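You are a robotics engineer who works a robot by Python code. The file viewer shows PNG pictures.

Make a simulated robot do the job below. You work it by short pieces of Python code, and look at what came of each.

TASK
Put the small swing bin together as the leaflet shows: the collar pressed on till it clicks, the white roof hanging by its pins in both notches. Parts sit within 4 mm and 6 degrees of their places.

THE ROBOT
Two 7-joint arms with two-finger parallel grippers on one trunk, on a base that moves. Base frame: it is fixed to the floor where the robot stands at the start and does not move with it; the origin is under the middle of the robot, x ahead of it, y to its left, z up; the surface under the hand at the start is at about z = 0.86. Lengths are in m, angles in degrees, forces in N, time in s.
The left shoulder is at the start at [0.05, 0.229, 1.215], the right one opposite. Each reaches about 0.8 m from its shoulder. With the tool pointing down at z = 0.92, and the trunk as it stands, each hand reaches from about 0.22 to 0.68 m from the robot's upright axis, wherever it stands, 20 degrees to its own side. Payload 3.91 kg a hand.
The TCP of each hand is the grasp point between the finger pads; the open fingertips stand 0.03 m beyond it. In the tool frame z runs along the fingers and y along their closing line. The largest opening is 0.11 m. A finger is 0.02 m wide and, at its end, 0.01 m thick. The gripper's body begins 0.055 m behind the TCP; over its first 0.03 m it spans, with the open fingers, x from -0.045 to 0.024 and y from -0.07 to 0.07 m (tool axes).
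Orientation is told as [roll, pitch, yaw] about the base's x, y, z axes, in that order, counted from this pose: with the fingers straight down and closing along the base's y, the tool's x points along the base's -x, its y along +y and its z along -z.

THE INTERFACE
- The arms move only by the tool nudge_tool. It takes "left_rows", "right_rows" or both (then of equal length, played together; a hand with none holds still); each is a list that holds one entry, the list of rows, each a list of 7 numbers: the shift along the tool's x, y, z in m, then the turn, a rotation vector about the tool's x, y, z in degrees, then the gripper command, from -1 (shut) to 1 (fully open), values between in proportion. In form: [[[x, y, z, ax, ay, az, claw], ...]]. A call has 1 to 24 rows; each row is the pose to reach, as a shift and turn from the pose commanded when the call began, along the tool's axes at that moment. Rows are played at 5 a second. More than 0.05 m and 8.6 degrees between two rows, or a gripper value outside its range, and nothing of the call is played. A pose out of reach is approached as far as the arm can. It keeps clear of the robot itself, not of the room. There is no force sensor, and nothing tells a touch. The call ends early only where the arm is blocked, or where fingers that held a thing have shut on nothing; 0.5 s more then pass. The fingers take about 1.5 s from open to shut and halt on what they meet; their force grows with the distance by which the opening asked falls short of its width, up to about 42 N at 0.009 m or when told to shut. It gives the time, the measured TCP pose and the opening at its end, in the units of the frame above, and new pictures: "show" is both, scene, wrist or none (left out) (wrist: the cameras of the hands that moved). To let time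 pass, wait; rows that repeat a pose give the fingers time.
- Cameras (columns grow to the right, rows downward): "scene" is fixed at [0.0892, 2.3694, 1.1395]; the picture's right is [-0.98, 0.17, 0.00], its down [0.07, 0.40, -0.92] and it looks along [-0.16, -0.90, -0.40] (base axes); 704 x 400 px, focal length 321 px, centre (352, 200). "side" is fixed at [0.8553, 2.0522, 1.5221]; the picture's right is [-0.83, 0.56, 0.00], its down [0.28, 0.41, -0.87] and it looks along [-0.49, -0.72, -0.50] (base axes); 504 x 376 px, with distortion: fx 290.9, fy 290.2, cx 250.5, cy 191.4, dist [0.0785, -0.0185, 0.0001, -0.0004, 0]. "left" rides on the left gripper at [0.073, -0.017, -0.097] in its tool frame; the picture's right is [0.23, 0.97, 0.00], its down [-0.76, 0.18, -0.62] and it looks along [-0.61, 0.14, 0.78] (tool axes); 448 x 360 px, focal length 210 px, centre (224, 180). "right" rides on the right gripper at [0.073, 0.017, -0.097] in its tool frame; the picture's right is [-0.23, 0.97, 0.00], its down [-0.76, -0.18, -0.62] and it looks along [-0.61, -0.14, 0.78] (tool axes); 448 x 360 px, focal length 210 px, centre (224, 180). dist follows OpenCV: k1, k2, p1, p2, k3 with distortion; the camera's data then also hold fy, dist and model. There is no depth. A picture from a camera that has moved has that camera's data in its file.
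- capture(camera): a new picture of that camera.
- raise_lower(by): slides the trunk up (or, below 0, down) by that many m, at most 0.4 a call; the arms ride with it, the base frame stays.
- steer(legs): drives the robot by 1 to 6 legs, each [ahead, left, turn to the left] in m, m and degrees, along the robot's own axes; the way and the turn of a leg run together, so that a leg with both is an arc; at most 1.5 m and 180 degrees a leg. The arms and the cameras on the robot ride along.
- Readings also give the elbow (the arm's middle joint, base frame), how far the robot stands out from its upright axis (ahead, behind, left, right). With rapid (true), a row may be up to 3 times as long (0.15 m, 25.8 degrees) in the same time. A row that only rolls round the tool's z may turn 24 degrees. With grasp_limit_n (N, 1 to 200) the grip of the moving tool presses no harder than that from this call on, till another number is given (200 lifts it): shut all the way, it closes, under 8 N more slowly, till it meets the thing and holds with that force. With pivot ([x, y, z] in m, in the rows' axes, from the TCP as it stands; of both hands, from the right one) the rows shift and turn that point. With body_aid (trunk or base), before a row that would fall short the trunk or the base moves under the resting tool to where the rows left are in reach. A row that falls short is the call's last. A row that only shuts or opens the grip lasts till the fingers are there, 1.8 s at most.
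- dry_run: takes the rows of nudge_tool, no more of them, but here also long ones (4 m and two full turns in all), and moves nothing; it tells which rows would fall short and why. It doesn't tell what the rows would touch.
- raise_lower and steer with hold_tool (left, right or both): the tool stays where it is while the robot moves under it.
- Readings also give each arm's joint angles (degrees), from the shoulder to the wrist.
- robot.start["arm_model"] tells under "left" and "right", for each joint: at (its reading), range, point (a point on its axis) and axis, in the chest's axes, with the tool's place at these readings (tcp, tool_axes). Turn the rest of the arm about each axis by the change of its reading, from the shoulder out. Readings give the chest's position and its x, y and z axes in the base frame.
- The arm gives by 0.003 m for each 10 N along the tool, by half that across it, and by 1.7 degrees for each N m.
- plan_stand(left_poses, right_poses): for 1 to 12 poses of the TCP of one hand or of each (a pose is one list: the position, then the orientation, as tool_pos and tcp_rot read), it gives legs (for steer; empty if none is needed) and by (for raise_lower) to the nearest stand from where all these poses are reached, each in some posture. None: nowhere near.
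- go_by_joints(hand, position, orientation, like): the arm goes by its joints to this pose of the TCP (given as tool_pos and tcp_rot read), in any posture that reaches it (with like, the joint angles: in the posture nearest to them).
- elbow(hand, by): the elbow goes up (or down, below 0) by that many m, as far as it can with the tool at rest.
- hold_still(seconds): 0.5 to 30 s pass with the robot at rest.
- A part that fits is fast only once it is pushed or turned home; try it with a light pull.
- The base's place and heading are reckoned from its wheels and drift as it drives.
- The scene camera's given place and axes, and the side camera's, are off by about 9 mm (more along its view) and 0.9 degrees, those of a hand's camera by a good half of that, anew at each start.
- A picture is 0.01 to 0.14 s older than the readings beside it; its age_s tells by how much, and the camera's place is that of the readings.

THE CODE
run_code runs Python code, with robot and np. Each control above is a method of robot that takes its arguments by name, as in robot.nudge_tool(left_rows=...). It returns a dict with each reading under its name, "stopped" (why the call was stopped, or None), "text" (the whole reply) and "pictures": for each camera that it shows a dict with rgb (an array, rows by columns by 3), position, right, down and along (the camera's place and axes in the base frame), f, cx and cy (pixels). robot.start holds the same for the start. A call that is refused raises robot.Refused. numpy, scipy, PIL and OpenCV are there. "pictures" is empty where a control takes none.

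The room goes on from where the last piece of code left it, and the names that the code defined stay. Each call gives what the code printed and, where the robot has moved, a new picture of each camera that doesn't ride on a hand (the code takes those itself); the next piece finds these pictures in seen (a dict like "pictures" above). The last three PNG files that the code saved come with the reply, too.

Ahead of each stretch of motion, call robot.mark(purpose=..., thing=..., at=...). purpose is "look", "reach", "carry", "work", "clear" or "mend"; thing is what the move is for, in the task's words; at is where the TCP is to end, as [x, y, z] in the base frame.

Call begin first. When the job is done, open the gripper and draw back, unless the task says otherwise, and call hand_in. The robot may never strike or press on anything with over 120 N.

Request:
begin()

```text
The code runs in /workdir/runs/start0.
time_s: 0.0
left_tool_pos: [0.4176, 0.0075, 1.1705]
left_tcp_rot: [0.0, 0.0, 0.1]
left_gripper_width: 0.11
left_joint angles: [113.3, 15.9, -92.0, 92.1, -67.5, 93.5, -103.3]
left_elbow: [0.3272, 0.2952, 1.3335]
right_tool_pos: [0.2703, -0.3168, 1.1996]
right_tcp_rot: [0.0, 0.1, -0.1]
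right_gripper_width: 0.1101
right_joint angles: [4.8, 108.8, 26.9, 129.9, -54.8, 100.2, -133.0]
right_elbow: [0.0613, -0.5208, 1.3268]
trunk travel left (down, up): [-0.435, 0.068]
robot x, y, heading: [0.0007, 0.0007, -0.1]
stands out: [0.462, 0.295, 0.349, 0.591]
chest position: [0.0004, -0.0, 1.2148]
chest axes: [[1.0, 0.0, 0.0], [0.0, 1.0, 0.0], [0.0, 0.0, 1.0]]
at 0 s; pictures: scene, side
```

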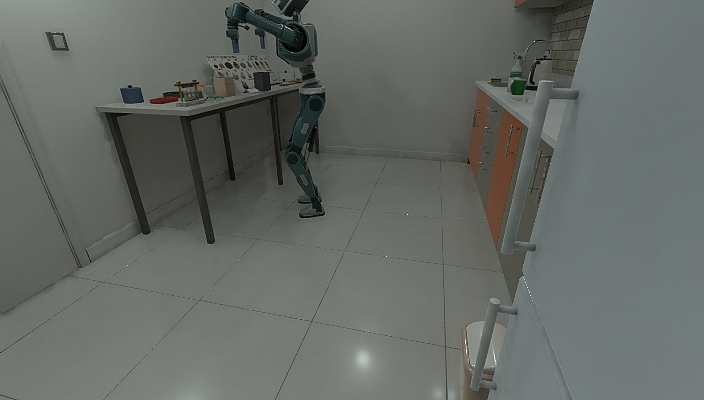

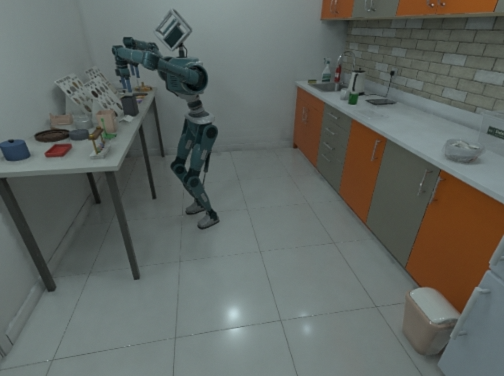

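```python
from PIL import Image
import cv2
print(robot.start.keys())
def sv(p,name,s=2,box=None):
    im=Image.fromarray(np.asarray(p['rgb']).astype(np.uint8))
    if box: im=im.crop(box)
    im=im.resize((int(im.width*s),int(im.height*s)),Image.LANCZOS); im.save(name)
L0=robot.capture(camera='left'); R0=robot.capture(camera='right')
print(L0['text'])
L0=L0['pictures']['left']; R0=R0['pictures']['right']
for p in (L0,R0): print({k:v for k,v in p.items() if k!='rgb'})
sv(L0,'l.png',2.5); sv(R0,'r.png',2.5)
sv(robot.start['pictures']['scene'],'s.png',5,(150,10,350,130))
print(robot.start['arm_model'])
```

```text
dict_keys(['stopped', 'text', 'time_s', 'left_tool_pos', 'left_tcp_rot', 'left_gripper_width', 'left_joint angles', 'left_elbow', 'right_tool_pos', 'right_tcp_rot', 'right_gripper_width', 'right_joint angles', 'right_elbow', 'trunk travel left (down, up)', 'robot x, y, heading', 'stands out', 'chest position', 'chest axes', 'pictures', 'arm_model'])
taken
{'position': array([ 0.345 , -0.0097,  1.2682]), 'right': array([-2.286e-01,  9.735e-01,  7.000e-04]), 'down': array([0.7618, 0.1785, 0.6228]), 'along': array([ 0.6062,  0.143 , -0.7823]), 'f': 209.8, 'cx': 224.0, 'cy': 180.0, 'age_s': 0.017}
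{'position': array([ 0.1981, -0.2996,  1.2964]), 'right': array([2.294e-01, 9.734e-01, 3.000e-04]), 'down': array([ 0.7612, -0.1796,  0.6231]), 'along': array([ 0.6066, -0.1427, -0.7821]), 'f': 209.8, 'cx': 224.0, 'cy': 180.0, 'age_s': 0.046}
{'left': {'at': [113.29, 15.87, -92.02, 92.12, -67.46, 93.49, -103.35], 'range': [[-66.0, 170.0], [-23.0, 147.0], [-147.0, 147.0], [2.0, 144.0], [-164.0, 164.0], [-115.0, 115.0], [-172.0, 172.0]], 'point': [[0.05, 0.1646, 0.0], [0.05, 0.229, 0.0], [0.1322, 0.2544, 0.0354], [0.3292, 0.2945, 0.1194], [0.3693, 0.2061, 0.133], [0.4166, 0.008, 0.1456], [0.4167, 0.008, 0.0906]], 'axis': [[0.0, -1.0, 0.0], [-0.3954, 0.0, 0.9185], [-0.8835, -0.2734, -0.3804], [0.3863, 0.0339, -0.9217], [-0.232, 0.9708, -0.0616], [0.9726, 0.2325, 0.0004], [-0.0006, 0.0006, 1.0]], 'slides': [False, False, False, False, False, False, False], 'tcp': [0.4167, 0.0079, -0.0444], 'tool_axes': [[-1.0, -0.0016, -0.0006], [-0.0016, 1.0, -0.0006], [0.0006, -0.0006, -1.0]]}, 'right': {'at': [4.75, 108.81, 26.87, 129.9, -54.79, 100.21, -133.0], 'range': [[-66.0, 170.0], [-23.0, 147.0], [-147.0, 147.0], [2.0, 144.0], [-164.0, 164.0], [-115.0, 115.0], [-172.0, 172.0]], 'point': [[0.05, -0.1646, 0.0], [0.05, -0.229, 0.0], [0.0475, -0.317, 0.0299], [0.0588, -0.5195, 0.1096], [0.1338, -0.4632, 0.138], [0.2709, -0.3165, 0.1743], [0.2709, -0.3165, 0.1193]], 'axis': [[0.0, -1.0, 0.0], [-0.9966, 0.0, -0.0828], [-0.0267, -0.9466, 0.3213], [-0.5204, 0.2876, 0.804], [0.6719, 0.719, 0.1778], [-0.7306, 0.6828, 0.0], [0.0004, 0.0003, -1.0]], 'slides': [False, False, False, False, False, False, False], 'tcp': [0.271, -0.3164, -0.0157], 'tool_axes': [[-1.0, 0.0012, -0.0004], [0.0012, 1.0, 0.0003], [0.0004, 0.0003, -1.0]]}}
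at 0 s; pictures: l.png, r.png, s.png
```

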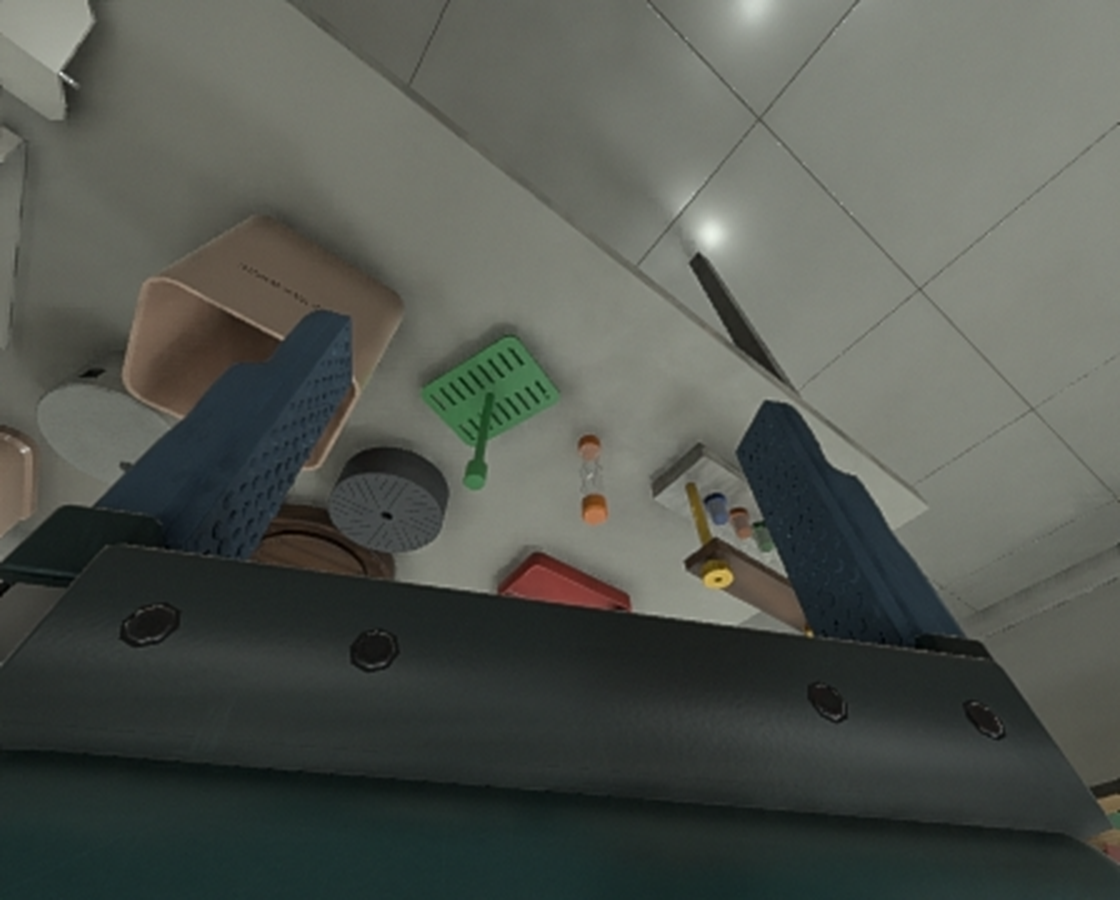

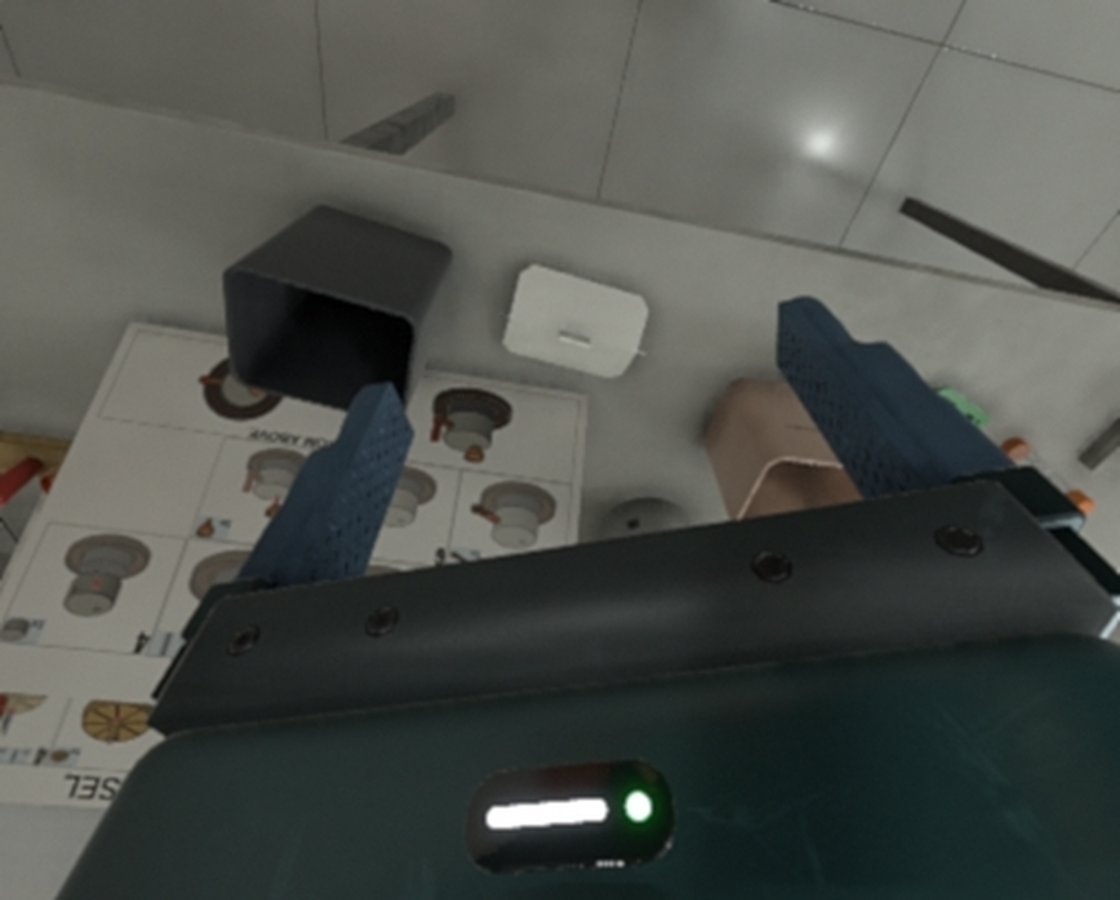

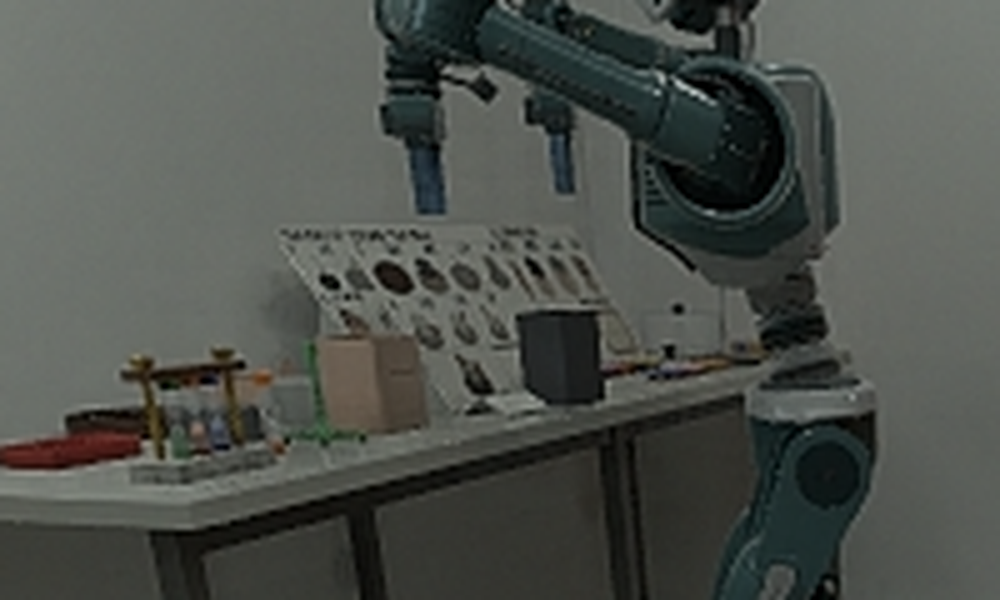

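```python
S0=robot.start['pictures']['side']; C0=robot.start['pictures']['scene']
sv(S0,'s2.png',6,(0,40,190,190))
def ray(p,u,v):
    if 'dist' in p:
        K=np.array([[p['f'],0,p['cx']],[0,p.get('fy',p['f']),p['cy']],[0,0,1]])
        x,y=cv2.undistortPoints(np.array([[[u,v]]],float),K,np.array(p['dist'],float))[0,0]
    else: x,y=(u-p['cx'])/p['f'],(v-p['cy'])/p['f']
    d=np.array(p['along'])+x*np.array(p['right'])+y*np.array(p['down'])
    return np.array(p['position']),d/np.linalg.norm(d)
def hit(p,u,v,z):
    o,d=ray(p,u,v); return o+d*(z-o[2])/d[2]
def proj(p,X):
    X=np.atleast_2d(np.array(X,float))-np.array(p['position'])
    R=np.array([p['right'],p['down'],p['along']]); c=X@R.T
    x,y=c[:,0]/c[:,2],c[:,1]/c[:,2]
    if 'dist' in p:
        k1,k2,p1,p2,k3=p['dist']; r2=x*x+y*y; s=1+k1*r2+k2*r2*r2+k3*r2**3
        x,y=x*s+2*p1*x*y+p2*(r2+2*x*x),y*s+p1*(r2+2*y*y)+2*p2*x*y
    return np.c_[p['cx']+p['f']*x,p['cy']+p.get('fy',p['f'])*y]
np.set_printoptions(precision=4,suppress=True)
for n,(u,v) in dict(b1=(257,213),b2=(402,300),edge1=(290,0),edge2=(925,505),coll=(20,480),grey=(100,380),green=(490,390)).items(): print(n,hit(L0,u/2.5,v/2.5,.86))
for n,(u,v) in dict(d1=(322,205),d2=(450,250),roof=(575,320),p1=(740,378),e1=(0,80),e2=(1120,310),leaf1=(135,322),leaf2=(587,393)).items(): print(n,hit(R0,u/2.5,v/2.5,.86))
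def ortho(p,x0,x1,y0,y1,z,res=0.001):
    xs=np.arange(x1,x0,-res); ys=np.arange(y1,y0,-res)
    X,Y=np.meshgrid(xs,ys,indexing='ij')
    uv=proj(p,np.c_[X.ravel(),Y.ravel(),np.full(X.size,z)]).reshape(*X.shape,2).astype(np.float32)
    return cv2.remap(np.asarray(p['rgb']).astype(np.uint8),uv[...,0],uv[...,1],cv2.INTER_CUBIC)
Image.fromarray(ortho(S0,0.1,1.2,-1.0,1.2,.86,.002)).save('o.png')
```

```text
b1 [ 0.4962 -0.2015  0.86  ]
b2 [ 0.5393 -0.0952  0.86  ]
edge1 [ 0.3668 -0.1682  0.86  ]
edge2 [0.6452 0.4684 0.86  ]
coll [ 0.8284 -0.4734  0.86  ]
grey [ 0.6773 -0.356   0.86  ]
green [ 0.6078 -0.0132  0.86  ]
d1 [ 0.2578 -0.5031  0.86  ]
d2 [ 0.3129 -0.4187  0.86  ]
roof [ 0.3959 -0.3324  0.86  ]
p1 [ 0.4903 -0.1909  0.86  ]
e1 [ 0.1355 -0.6765  0.86  ]
e2 [0.4965 0.1352 0.86  ]
leaf1 [ 0.3078 -0.7141  0.86  ]
leaf2 [ 0.4732 -0.3371  0.86  ]
at 0 s; pictures: s2.png, o.png
```

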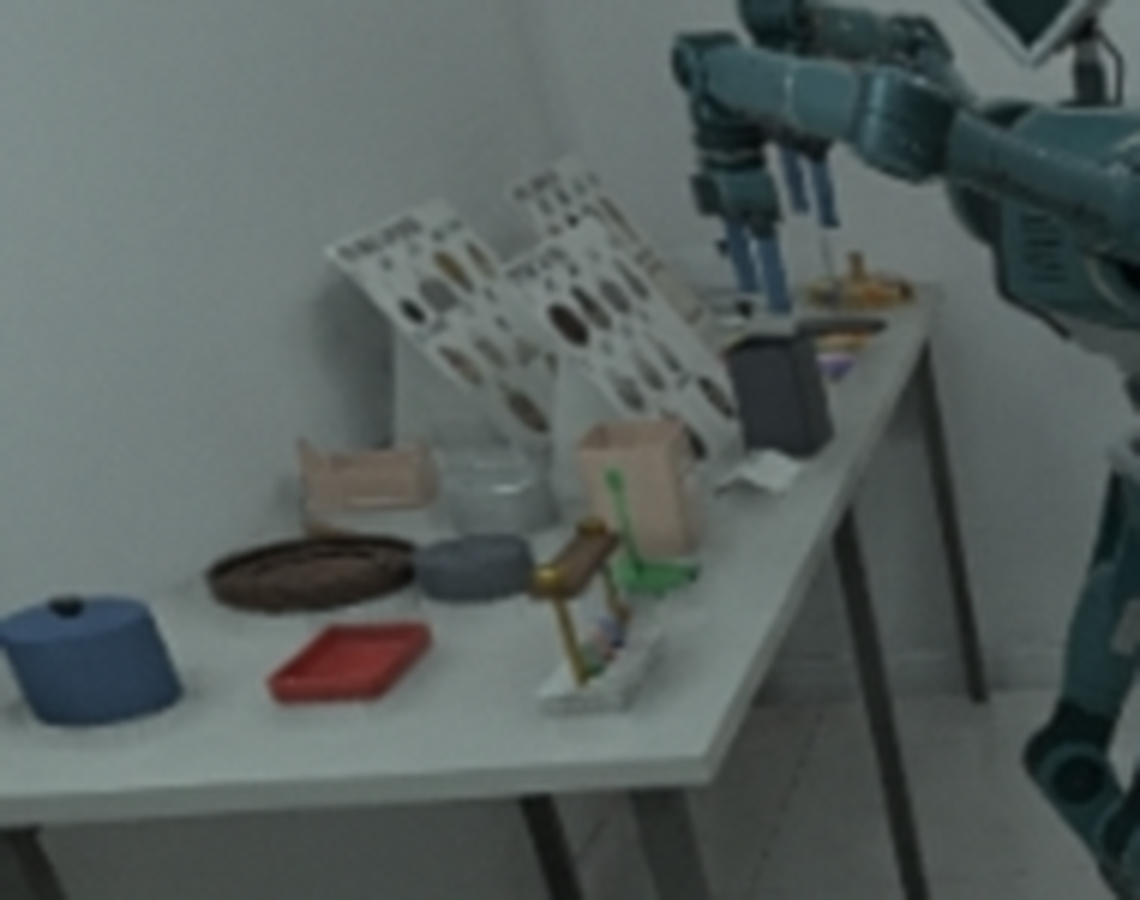

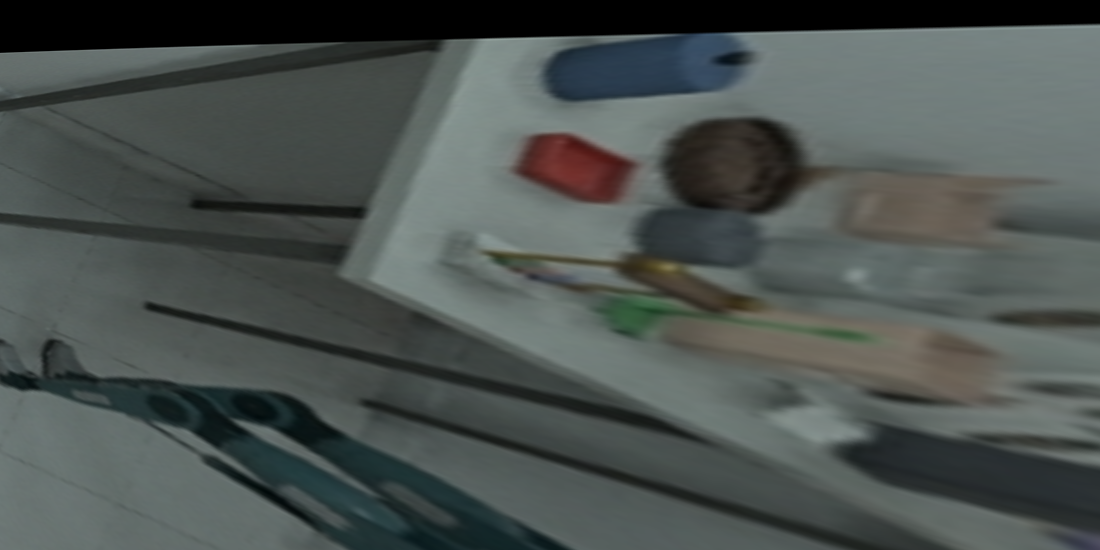

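```python
def tri(obs):
    A=np.zeros((3,3));b=np.zeros(3);rs=[]
    for p,u,v in obs:
        o,d=ray(p,u,v);M=np.eye(3)-np.outer(d,d);A+=M;b+=M@o;rs.append((o,M))
    X=np.linalg.solve(A,b); return X,[float(np.linalg.norm(M@(X-o))) for o,M in rs]
def cap(cam,n=6):
    ps=[robot.capture(camera=cam)['pictures'][cam] for i in range(n)]
    p=dict(ps[-1]); p['rgb']=np.mean([np.asarray(q['rgb'],float) for q in ps],0); return p
print(tri([(C0,205,55.4),(S0,82.8,84.7)]))
print('bin top',tri([(L0,160/2.5,279/2.5),(R0,775/2.5,460/2.5)]))
print('bin bot',tri([(L0,257/2.5,213/2.5),(R0,742/2.5,378/2.5)]))
print('pin',tri([(L0,78/2.5,86/2.5),(R0,647/2.5,353/2.5)]))
C1=cap('scene',8);S1=cap('side',8);L0=cap('left');R0=cap('right')
def enh(p,g=1.6):
    q=dict(p); q['rgb']=np.clip(np.asarray(p['rgb'],float)*g,0,255); return q
sv(enh(C1),'s.png',10,(180,40,305,115)); sv(enh(S1),'s2.png',10,(40,60,160,145))
Image.fromarray(enh(R0)['rgb'].astype(np.uint8)[::-1,::-1]).resize((1344,1080),Image.LANCZOS).save('r.png')
```

```text
(array([ 0.6365, -0.0992,  1.1695]), [0.01224385352071252, 0.012243853520712923])
bin top (array([ 0.4945, -0.1971,  0.983 ]), [0.004137912320389238, 0.00413791232038925])
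bin bot (array([ 0.4872, -0.1932,  0.8725]), [0.004338441907395153, 0.004338441907395169])
pin (array([ 0.4298, -0.2776,  0.8922]), [0.004443048016355863, 0.004443048016355929])
at 0 s; pictures: s.png, s2.png, r.png
```

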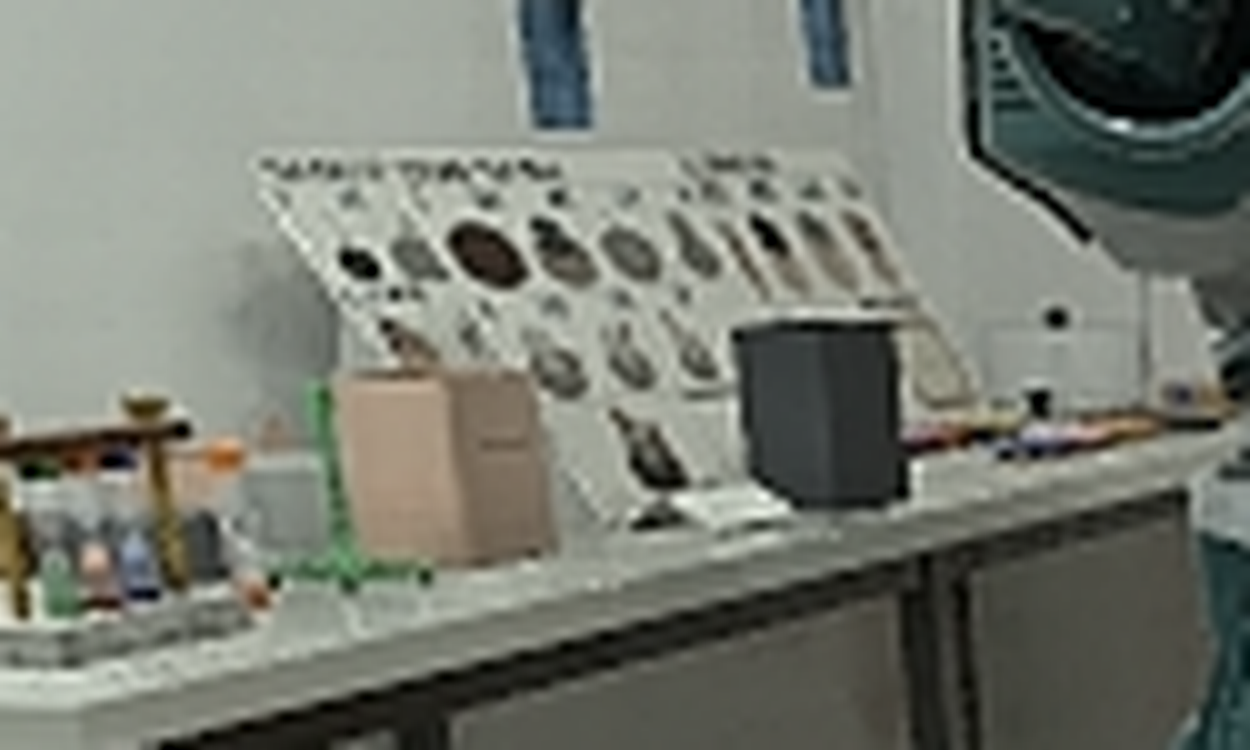

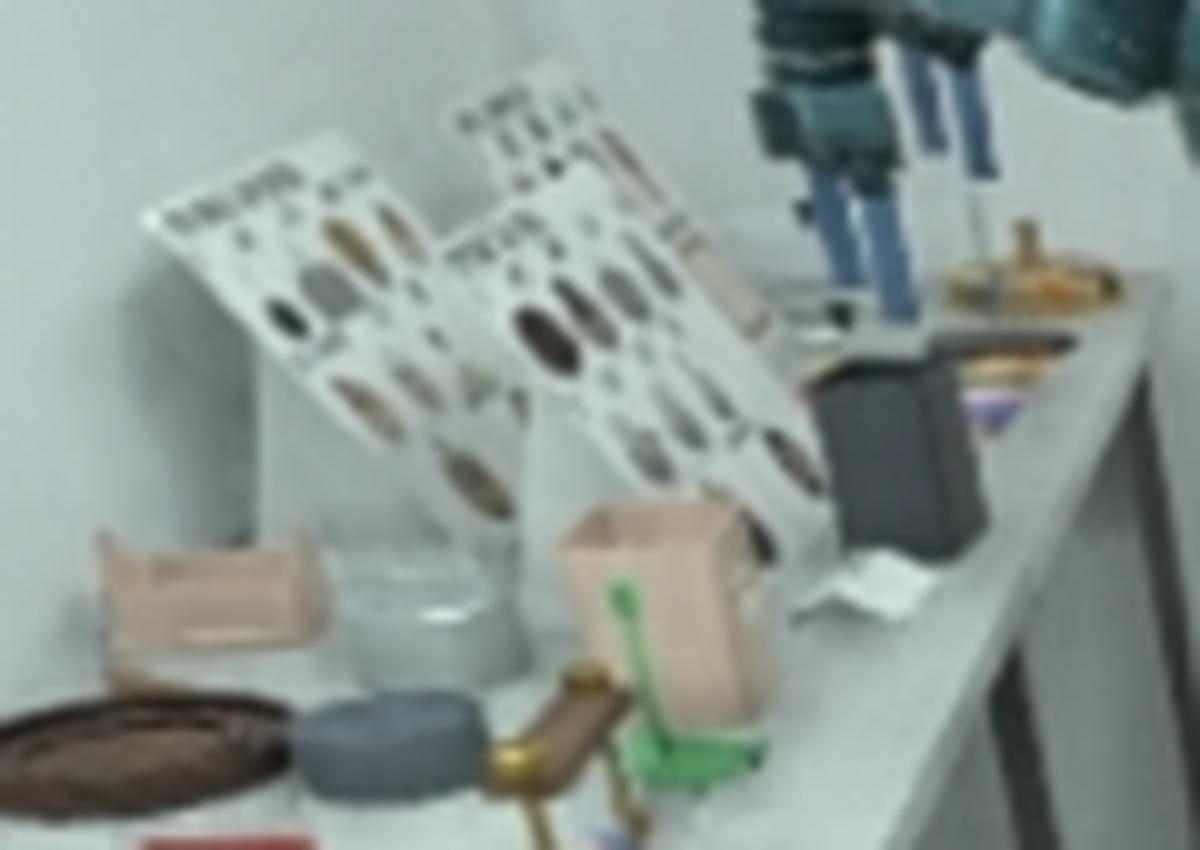

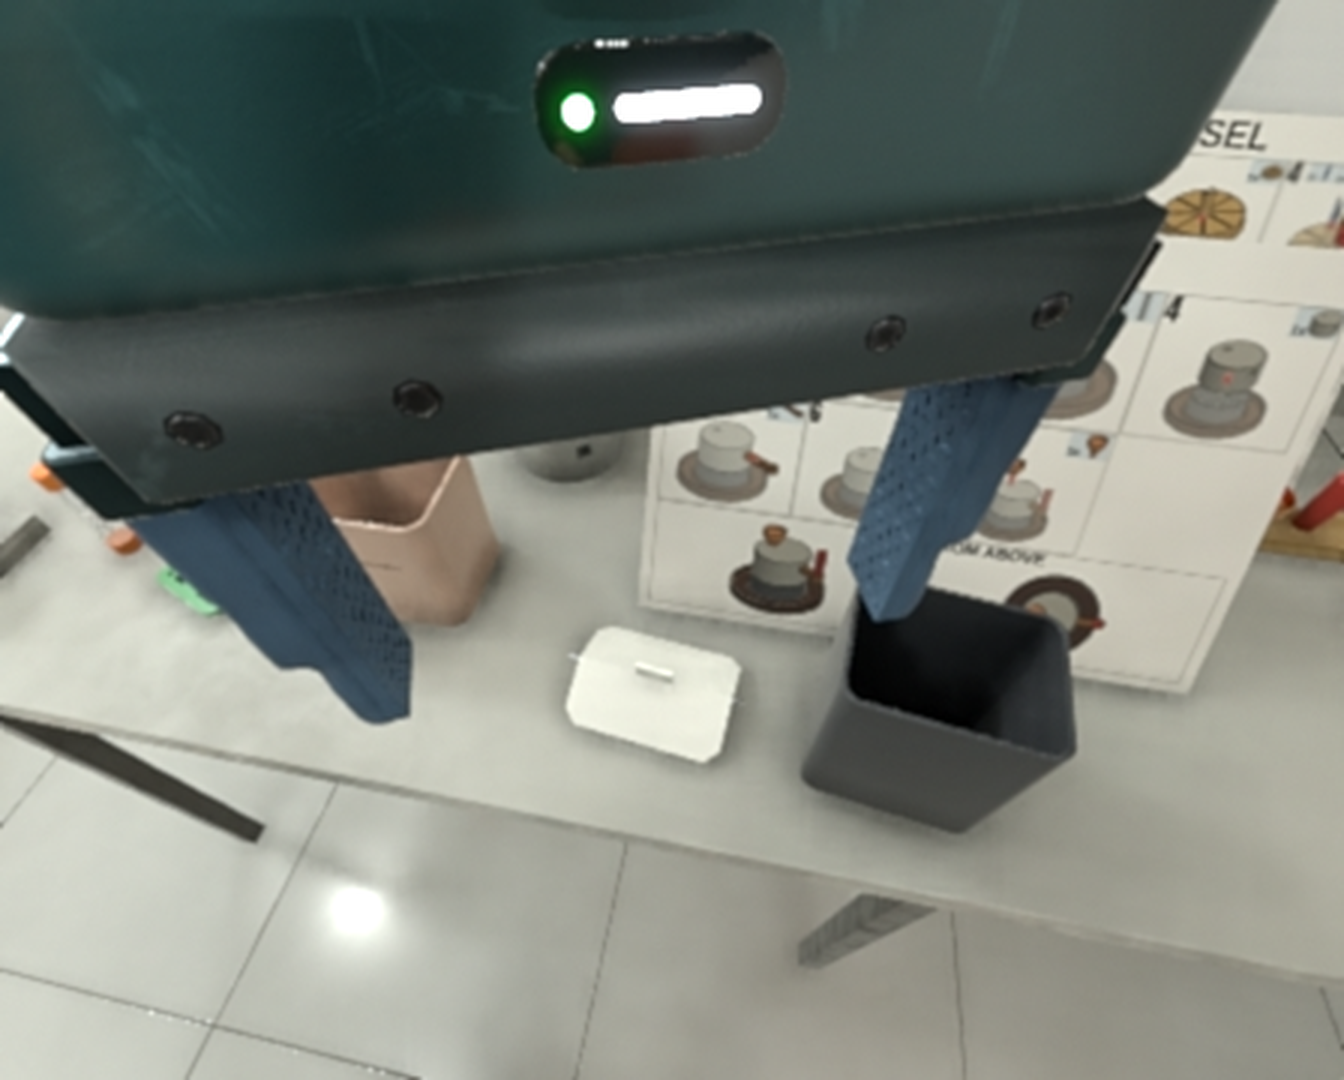

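```python
for z in (1.10,1.12,1.14):
    print(z,'third TL',hit(S0,84,71,z),'TR',hit(S0,96.5,65.5,z),'front TL',hit(S0,82.8,84.7,z),'TR',hit(S0,99.5,75.5,z),'back TL',hit(S0,53.8,81.5,z),hit(S0,73,73,z))
print('third BR',hit(S0,120,96,.86),tri([(S0,120,96),(C0,278.5,81)]))
print('collar',hit(S0,50.5,125,.86),hit(S0,72,124,.86))
print(proj(C0,[[0.4732,-0.3371,.86],[.4176,.0625,1.1405],[.2703,-.2618,1.17],[0.6452,0.4684,0.86]])*10-[1800,400])
print(proj(S0,[[0.4732,-0.3371,.86],[.4176,.0675,1.1405],[.4176,-.0525,1.1405],[.2703,-.2568,1.17],[0.6452,0.4684,0.86]])*10-[400,600])
for z in (1.08,1.10,1.12): print(hit(R0,448-1330/3,360-255/3,z),hit(R0,448-1330/3,360-118/3,z))
```

```text
1.1 third TL [ 0.4574 -1.3554  1.1   ] TR [ 0.282  -1.7361  1.1   ] front TL [ 0.5782 -0.6069  1.1   ] TR [ 0.388  -1.0167  1.1   ] back TL [ 0.7409 -0.8409  1.1   ] [ 0.5599 -1.258   1.1   ]
1.12 third TL [ 0.4763 -1.1939  1.12  ] TR [ 0.3092 -1.5566  1.12  ] front TL [ 0.5914 -0.4809  1.12  ] TR [ 0.4102 -0.8713  1.12  ] back TL [ 0.7463 -0.7038  1.12  ] [ 0.5739 -1.1012  1.12  ]
1.14 third TL [ 0.4951 -1.0325  1.14  ] TR [ 0.3363 -1.3771  1.14  ] front TL [ 0.6045 -0.3549  1.14  ] TR [ 0.4323 -0.7259  1.14  ] back TL [ 0.7517 -0.5667  1.14  ] [ 0.5879 -0.9443  1.14  ]
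third BR [ 0.2081 -1.2901  0.86  ] (array([ 0.2297, -1.1175,  0.9145]), [0.023436181187116156, 0.023436181187116347])
collar [ 0.8603 -0.5177  0.86  ] [ 0.7329 -0.4705  0.86  ]
[[625.0006 579.2374]
 [571.0954 183.632 ]
 [843.0667 139.4391]
 [ 96.1715 749.9997]]
[[ 746.0124  632.2602]
 [ 887.7514  331.3671]
 [ 836.4956  297.8692]
 [ 969.7063  185.4859]
 [ 760.7138 1060.0439]]
[ 0.5059 -0.8367  1.08  ] [ 0.7187 -1.0597  1.08  ]
[ 0.4774 -0.7871  1.1   ] [ 0.6705 -0.9894  1.1   ]
[ 0.449  -0.7374  1.12  ] [ 0.6224 -0.9192  1.12  ]
at 0 s; pictures: none, as the robot has not moved
```

```python
from scipy.spatial.transform import Rotation as Rot, Slerp
from scipy.optimize import least_squares
RD=np.diag([-1.,1,-1])
def Rof(rpy): return Rot.from_euler('xyz',rpy,degrees=True).as_matrix()@RD
def rpyof(R): return Rot.from_matrix(R@RD).as_euler('xyz',degrees=True)
st=dict(robot.start)
def meas(h): return np.array(st[h+'_tool_pos'],float),Rof(st[h+'_tcp_rot'])
cmd={h:meas(h) for h in('left','right')}; grip={'left':1.,'right':1.}
def gw(w): return float(np.clip(w/0.055-1,-1,1))
def path(h,wps,dp=0.04,da=7.5,n=None,ease=True):
    # wps: list of (pos,rpy or R,grip or None); evenly timed rows along the polyline
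    P=[cmd[h][0]];Rs=[cmd[h][1]];G=[grip[h]]
    for p,r,g in wps:
        P.append(np.array(p,float)); Rs.append(Rs[-1] if r is None else (np.array(r) if np.ndim(r)==2 else Rof(r))); G.append(G[-1] if g is None else g)
    c=[max(np.linalg.norm(P[i+1]-P[i])/dp,np.degrees(Rot.from_matrix(Rs[i].T@Rs[i+1]).magnitude())/da,1e-3) for i in range(len(P)-1)]
    T=np.r_[0,np.cumsum(c)]; N=max(int(np.ceil(T[-1]-1e-6)),n or 1)
    ts=np.clip(np.linspace(0,T[-1],N+1)[1:],0,T[-1]); sl=Slerp(T,Rot.from_matrix(np.array(Rs))); P=np.array(P)
    return [(np.array([np.interp(t,T,P[:,k]) for k in range(3)]),sl(t).as_matrix(),float(np.interp(t,T,G))) for t in ts]
def rows(h,ps):
    p0,R0_=cmd[h]
    return [[[float(x) for x in np.r_[R0_.T@(p-p0),Rot.from_matrix(R0_.T@R).as_rotvec(degrees=True),g]] for p,R,g in ps]]
def pad(d):
    N=max(len(v) for v in d.values()); return {h:v+[v[-1]]*(N-len(v)) for h,v in d.items()}
def dry(**d):
    d=pad(d); r=robot.dry_run(**{h+'_rows':rows(h,v) for h,v in d.items()}); print(len(list(d.values())[0]),'rows:',r['text']); return r
def go(left=None,right=None,**kw):
    global st
    d=pad({h:v for h,v in dict(left=left,right=right).items() if v})
    r=robot.nudge_tool(**{h+'_rows':rows(h,v) for h,v in d.items()},**kw); st=r
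    for h,v in d.items():
        grip[h]=v[-1][2]; cmd[h]=(v[-1][0],v[-1][1]) if not r['stopped'] else meas(h)
        print(h,'cmd',cmd[h][0],rpyof(cmd[h][1]))
    print(r['text']); return r
pr=path('right',[([0.22,-0.60,1.235],[0,-22,-30],None),([0.13,-0.90,1.23],[0,-46,-50],None)])
pl=path('left',[([0.47,-0.06,1.20],[0,-28,-50],None)],n=len(pr))
dry(left=pl,right=pr)
```

```text
16 rows: right hand would fall short: row 11, 12, 13, 14, 15, 16 (row 11: joint 7 at its end (1 is at the shoulder); short by 0.032 m and 3.0 degrees; another posture of the arm reaches the last pose; with body_aid the robot looks for a place from which the rows are in reach)
at 0 s; pictures: scene, side
```

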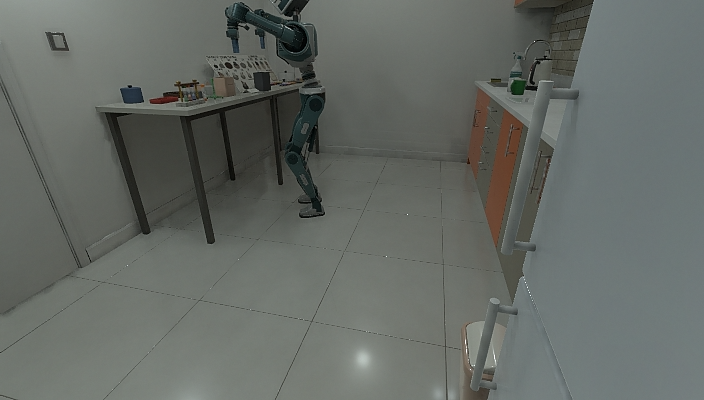

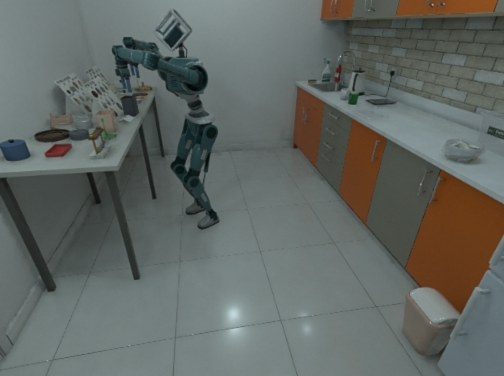

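```python
AM=robot.start['arm_model']
def fk(h,q,allp=False):
    m=AM[h]; R=np.eye(3); t=np.zeros(3); pts=[]
    for i in range(7):
        a=np.array(m['axis'][i]);a=a/np.linalg.norm(a);p=np.array(m['point'][i]); pts.append(R@p+t)
        Ri=Rot.from_rotvec(a*np.radians(q[i]-m['at'][i])).as_matrix()
        t=R@(p-Ri@p)+t; R=R@Ri
    out=(R@np.array(m['tcp'])+t, R@np.array(m['tool_axes']).T)
    return out+(pts,) if allp else out
def chest(): return np.array(st['chest position']),np.array(st['chest axes']).T
def ik(h,p,R,q0=None,ch=None):
    cp,cR=ch or chest(); p=cR.T@(np.array(p)-cp); R=cR.T@R
    q0=np.array(st[h+'_joint angles'] if q0 is None else q0,float); rg=np.array(AM[h]['range'])
    def f(q):
        a,b=fk(h,q); return np.r_[(a-p)*1000,Rot.from_matrix(R.T@b).as_rotvec(degrees=True)*3,(q-q0)*0.02]
    s=least_squares(f,np.clip(q0,rg[:,0]+3.1,rg[:,1]-3.1),bounds=(rg[:,0]+3,rg[:,1]-3))
    return s.x.round(0),round(float(np.linalg.norm(s.fun[:3])),1),round(float(np.linalg.norm(s.fun[3:6])/3),1)
for rpy in ([0,-46,-50],[0,-46,-65],[15,-44,-80],[25,-40,-90],[10,-46,-75]):
    print(rpy,Rof(rpy)[:,2],ik('right',[0.15,-0.88,1.23],Rof(rpy)))
pr=path('right',[([0.24,-0.60,1.235],[8,-22,-48],None),([0.15,-0.88,1.23],[15,-44,-80],None)])
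pl=path('left',[([0.47,-0.06,1.20],[0,-28,-50],None)],n=len(pr))
dry(left=pl,right=pr)
```

```text
[0, -46, -50] [ 0.4624 -0.551  -0.6947] (array([  64.,  123.,  -62.,   67.,  -90.,   52., -169.]), 14.2, 10.9)
[0, -46, -65] [ 0.304  -0.6519 -0.6947] (array([  48.,  123.,  -59.,   60.,  -76.,   50., -169.]), 0.0, 0.0)
[15, -44, -80] [ 0.3714 -0.6159 -0.6948] (array([  51.,  122.,  -59.,   57.,  -72.,   51., -164.]), 0.0, 0.0)
[25, -40, -90] [ 0.4226 -0.5826 -0.6943] (array([  53.,  121.,  -59.,   55.,  -69.,   53., -161.]), 0.0, 0.0)
[10, -46, -75] [ 0.3511 -0.6393 -0.6841] (array([  50.,  123.,  -60.,   59.,  -74.,   49., -165.]), 0.0, 0.0)
15 rows: every row is in reach
at 0 s; pictures: scene, side
```

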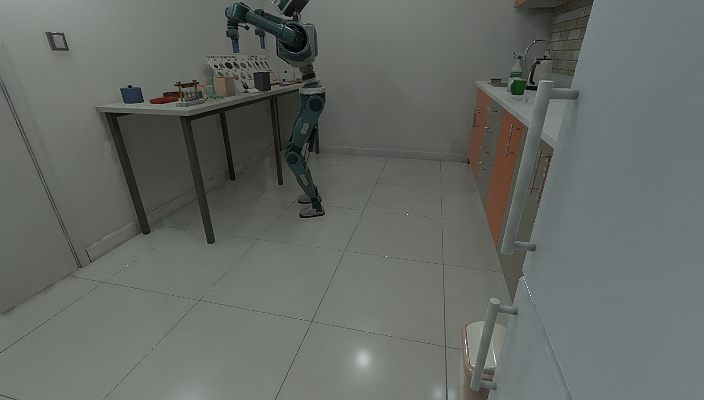

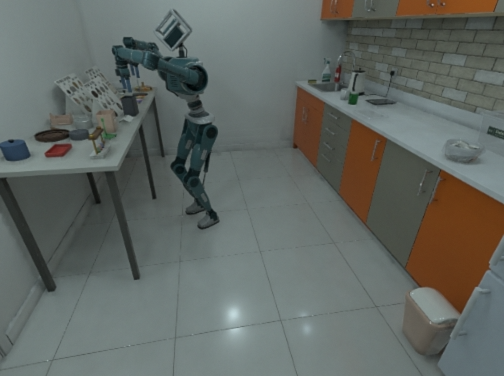

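```python
def camtool(h,p):
    t,R=meas(h); return dict(position=R.T@(np.array(p['position'])-t),**{k:R.T@np.array(p[k]) for k in('right','down','along')})
CT={'left':camtool('left',L0),'right':camtool('right',R0)}
def camat(h,t,R):
    c=CT[h]; return dict(position=np.array(t)+R@c['position'],f=209.8,cx=224,cy=180,**{k:R@c[k] for k in('right','down','along')})
lf=[[0.486,-1.11,1.13],[0.32,-1.47,1.13],[0.10,-1.36,.86],[0.26,-1.0,.86]]
for t,rpy in (([0.15,-0.88,1.23],[15,-44,-80]),([0.14,-0.92,1.22],[15,-52,-80]),([0.12,-0.94,1.2],[20,-50,-80])):
    print(proj(camat('right',t,Rof(rpy)),lf).round(0).tolist(),ik('right',t,Rof(rpy)))
for t,rpy in (([0.47,-0.06,1.20],[0,-28,-50]),([0.52,-0.10,1.18],[0,-36,-52])):
    print(proj(camat('left',t,Rof(rpy)),[[.8,-.52,.89],[.55,-.17,.98],[.4,-.33,.88],[.32,-.48,.98]]).round(0).tolist(),ik('left',t,Rof(rpy)))
```

```text
[[337.0, 110.0], [230.0, 175.0], [138.0, 104.0], [194.0, -53.0]] (array([  51.,  122.,  -59.,   57.,  -72.,   51., -164.]), 0.0, 0.0)
[[356.0, 82.0], [228.0, 151.0], [125.0, 68.0], [198.0, -159.0]] (array([  69.,  115.,  -61.,   51.,  -89.,   49., -169.]), 0.6, 0.4)
[[356.0, 89.0], [226.0, 162.0], [120.0, 83.0], [202.0, -139.0]] (array([  77.,  114.,  -67.,   49.,  -90.,   47., -169.]), 11.1, 6.9)
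[[190.0, 159.0], [216.0, 84.0], [98.0, 25.0], [-7.0, 73.0]] (array([ 110.,   16.,  -87.,   92.,  -84.,   73., -150.]), 0.0, 0.0)
[[196.0, 131.0], [219.0, 28.0], [64.0, -52.0], [-56.0, 22.0]] (array([ 106.,   11.,  -90.,   83.,  -88.,   62., -156.]), 0.0, 0.0)
at 0 s; pictures: none, as the robot has not moved
```

```python
pr=path('right',[([0.23,-0.60,1.235],[8,-20,-48],None),([0.13,-0.89,1.22],[15,-37,-80],None)])
pl=path('left',[([0.47,-0.07,1.19],[0,-29,-50],None)],n=len(pr))
r=dry(left=pl,right=pr)
if 'every row' in r['text']:
    robot.mark(purpose='look',thing='leaflet and collar',at=[0.13,-0.89,1.22])
    go(left=pl,right=pr)
    L1=cap('left');R1=cap('right')
def show(p,name,s=3,box=None,g=1.5):
    sv(enh(p,g),name,s,box)
Image.fromarray(enh(R1,1.4)['rgb'].astype(np.uint8)[::-1,::-1]).resize((1344,1080),Image.LANCZOS).save('r.png'); show(L1,'l.png')
```

```text
15 rows: every row is in reach
left cmd [ 0.47 -0.07  1.19] [ -0. -29. -50.]
right cmd [ 0.13 -0.89  1.22] [ 15. -37. -80.]
time_s: 5.0
left_tool_pos: [0.4694, -0.0717, 1.1889]
left_tcp_rot: [-0.1, -29.0, -49.8]
left_gripper_width: 0.11
left_joint angles: [107.6, 14.8, -85.4, 92.9, -87.1, 72.8, -148.6]
left_elbow: [0.338, 0.2893, 1.3084]
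right_tool_pos: [0.1317, -0.89, 1.2173]
right_tcp_rot: [15.3, -36.9, -80.0]
right_gripper_width: 0.1101
right_joint angles: [64.0, 112.2, -49.6, 44.1, -88.2, 69.0, -170.8]
right_elbow: [-0.0368, -0.5239, 1.2725]
left joints allow a turn about the tool's z of: [20.0, -320.0]
right joints allow a turn about the tool's z of: [340.0, 0.0]
trunk travel left (down, up): [-0.435, 0.068]
robot x, y, heading: [0.0007, 0.0007, -0.1]
stands out: [0.534, 0.295, 0.344, 0.934]
chest position: [-0.0004, 0.0, 1.214]
chest axes: [[1.0, 0.0, 0.0], [0.0, 1.0, 0.0], [0.0, 0.0, 1.0]]
at 5 s; pictures: scene, side, r.png, l.png
```

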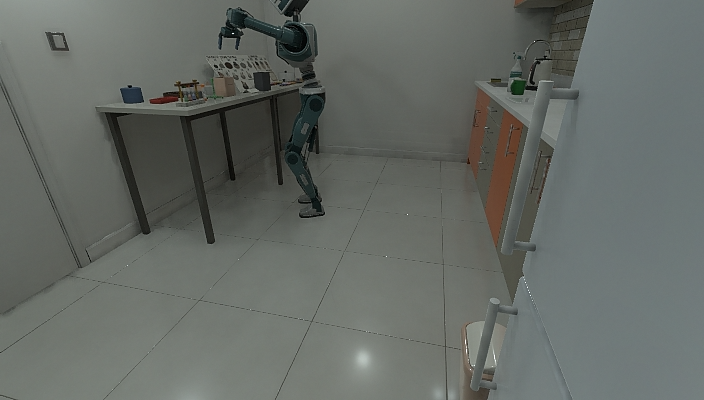

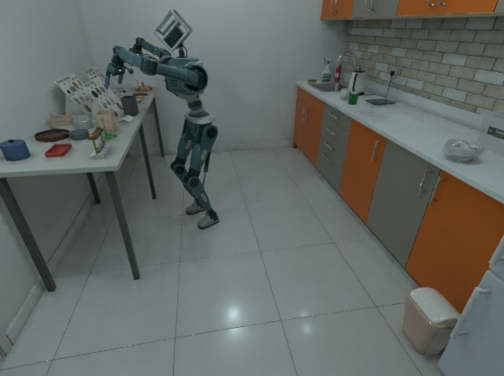

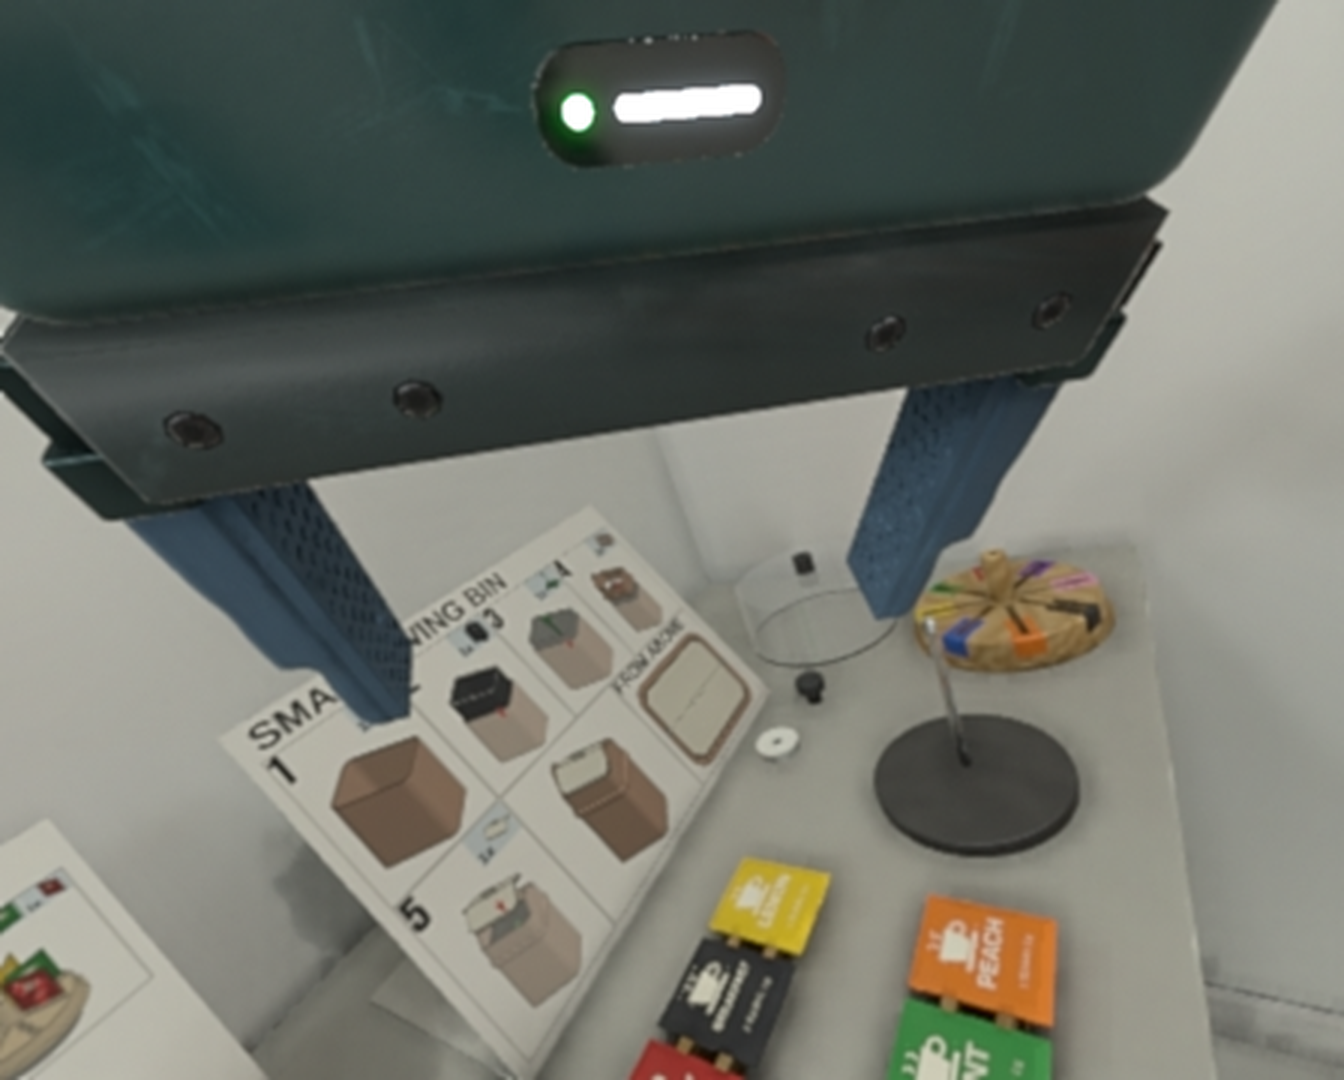

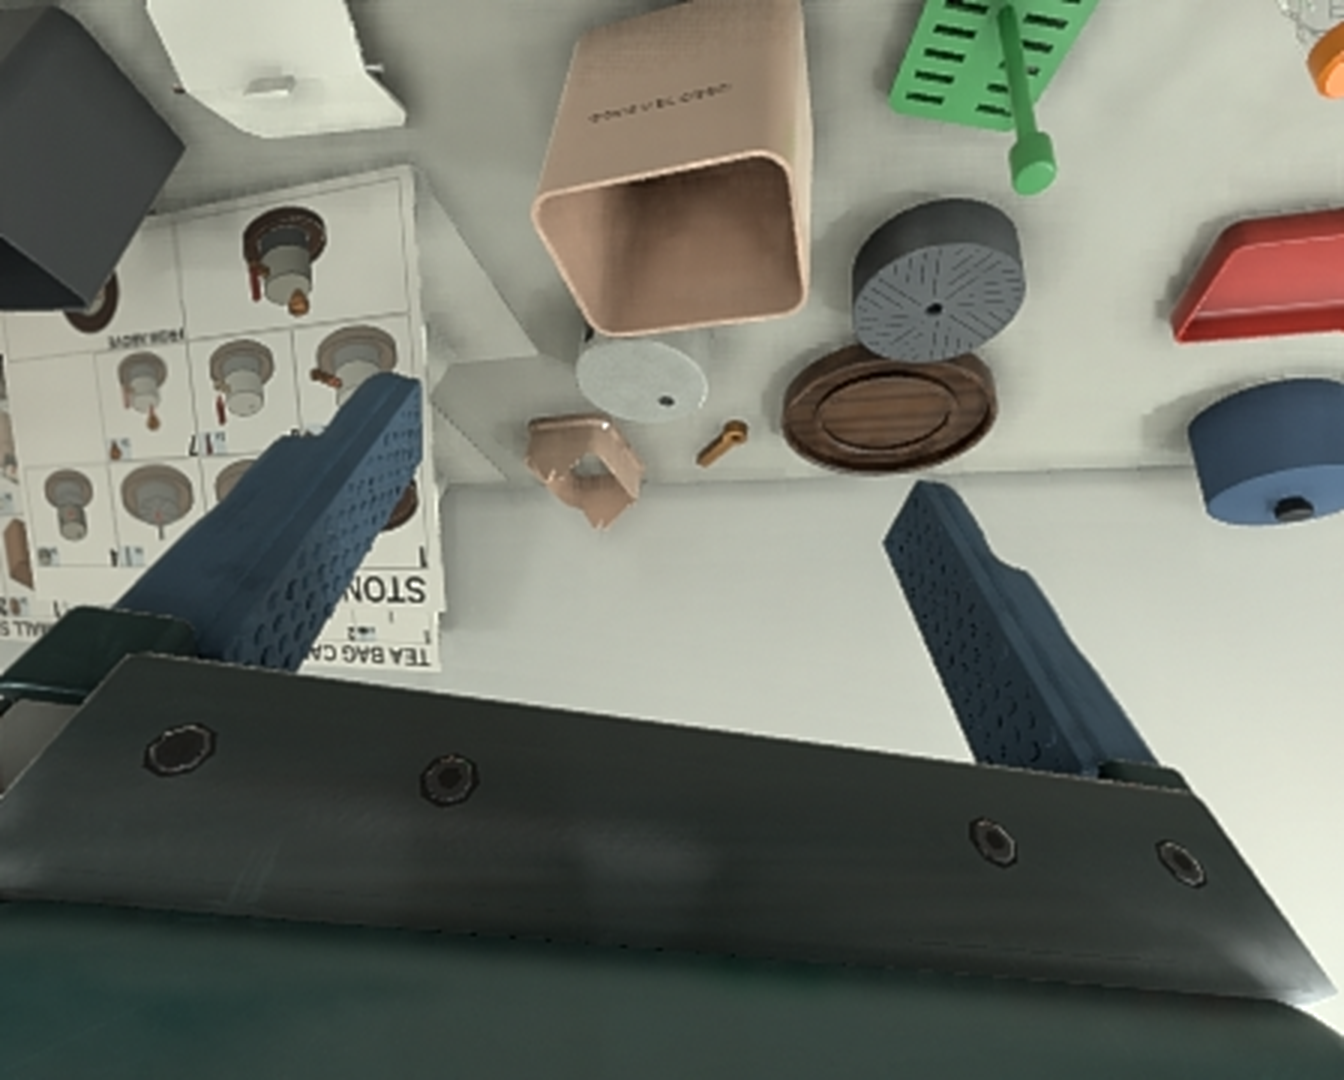

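```python
R1=cap('right',16)
im=enh(R1,1.5)['rgb'][::-1,::-1].astype(np.float32)
src=np.float32([[221,738],[592,507],[770,690],[529,1079]])/3-0.33
W,H=1600,1200
Hm=cv2.getPerspectiveTransform(src,np.float32([[0,0],[W,0],[W,H],[0,H]]))
o=cv2.warpPerspective(im,Hm,(W,H),flags=cv2.INTER_LANCZOS4)
Image.fromarray(np.clip(o,0,255).astype(np.uint8)).save('a.png')
Image.fromarray(np.clip(im,0,255).astype(np.uint8)).crop((140,165,260,295)).resize((1200,1300),Image.LANCZOS).save('b.png')
Image.fromarray(enh(L1,1.2)['rgb'].astype(np.uint8)).crop((140,100,270,190)).rotate(180).resize((1300,900),Image.LANCZOS).save('c.png')
```

```text
at 5 s; pictures: a.png, b.png, c.png
```

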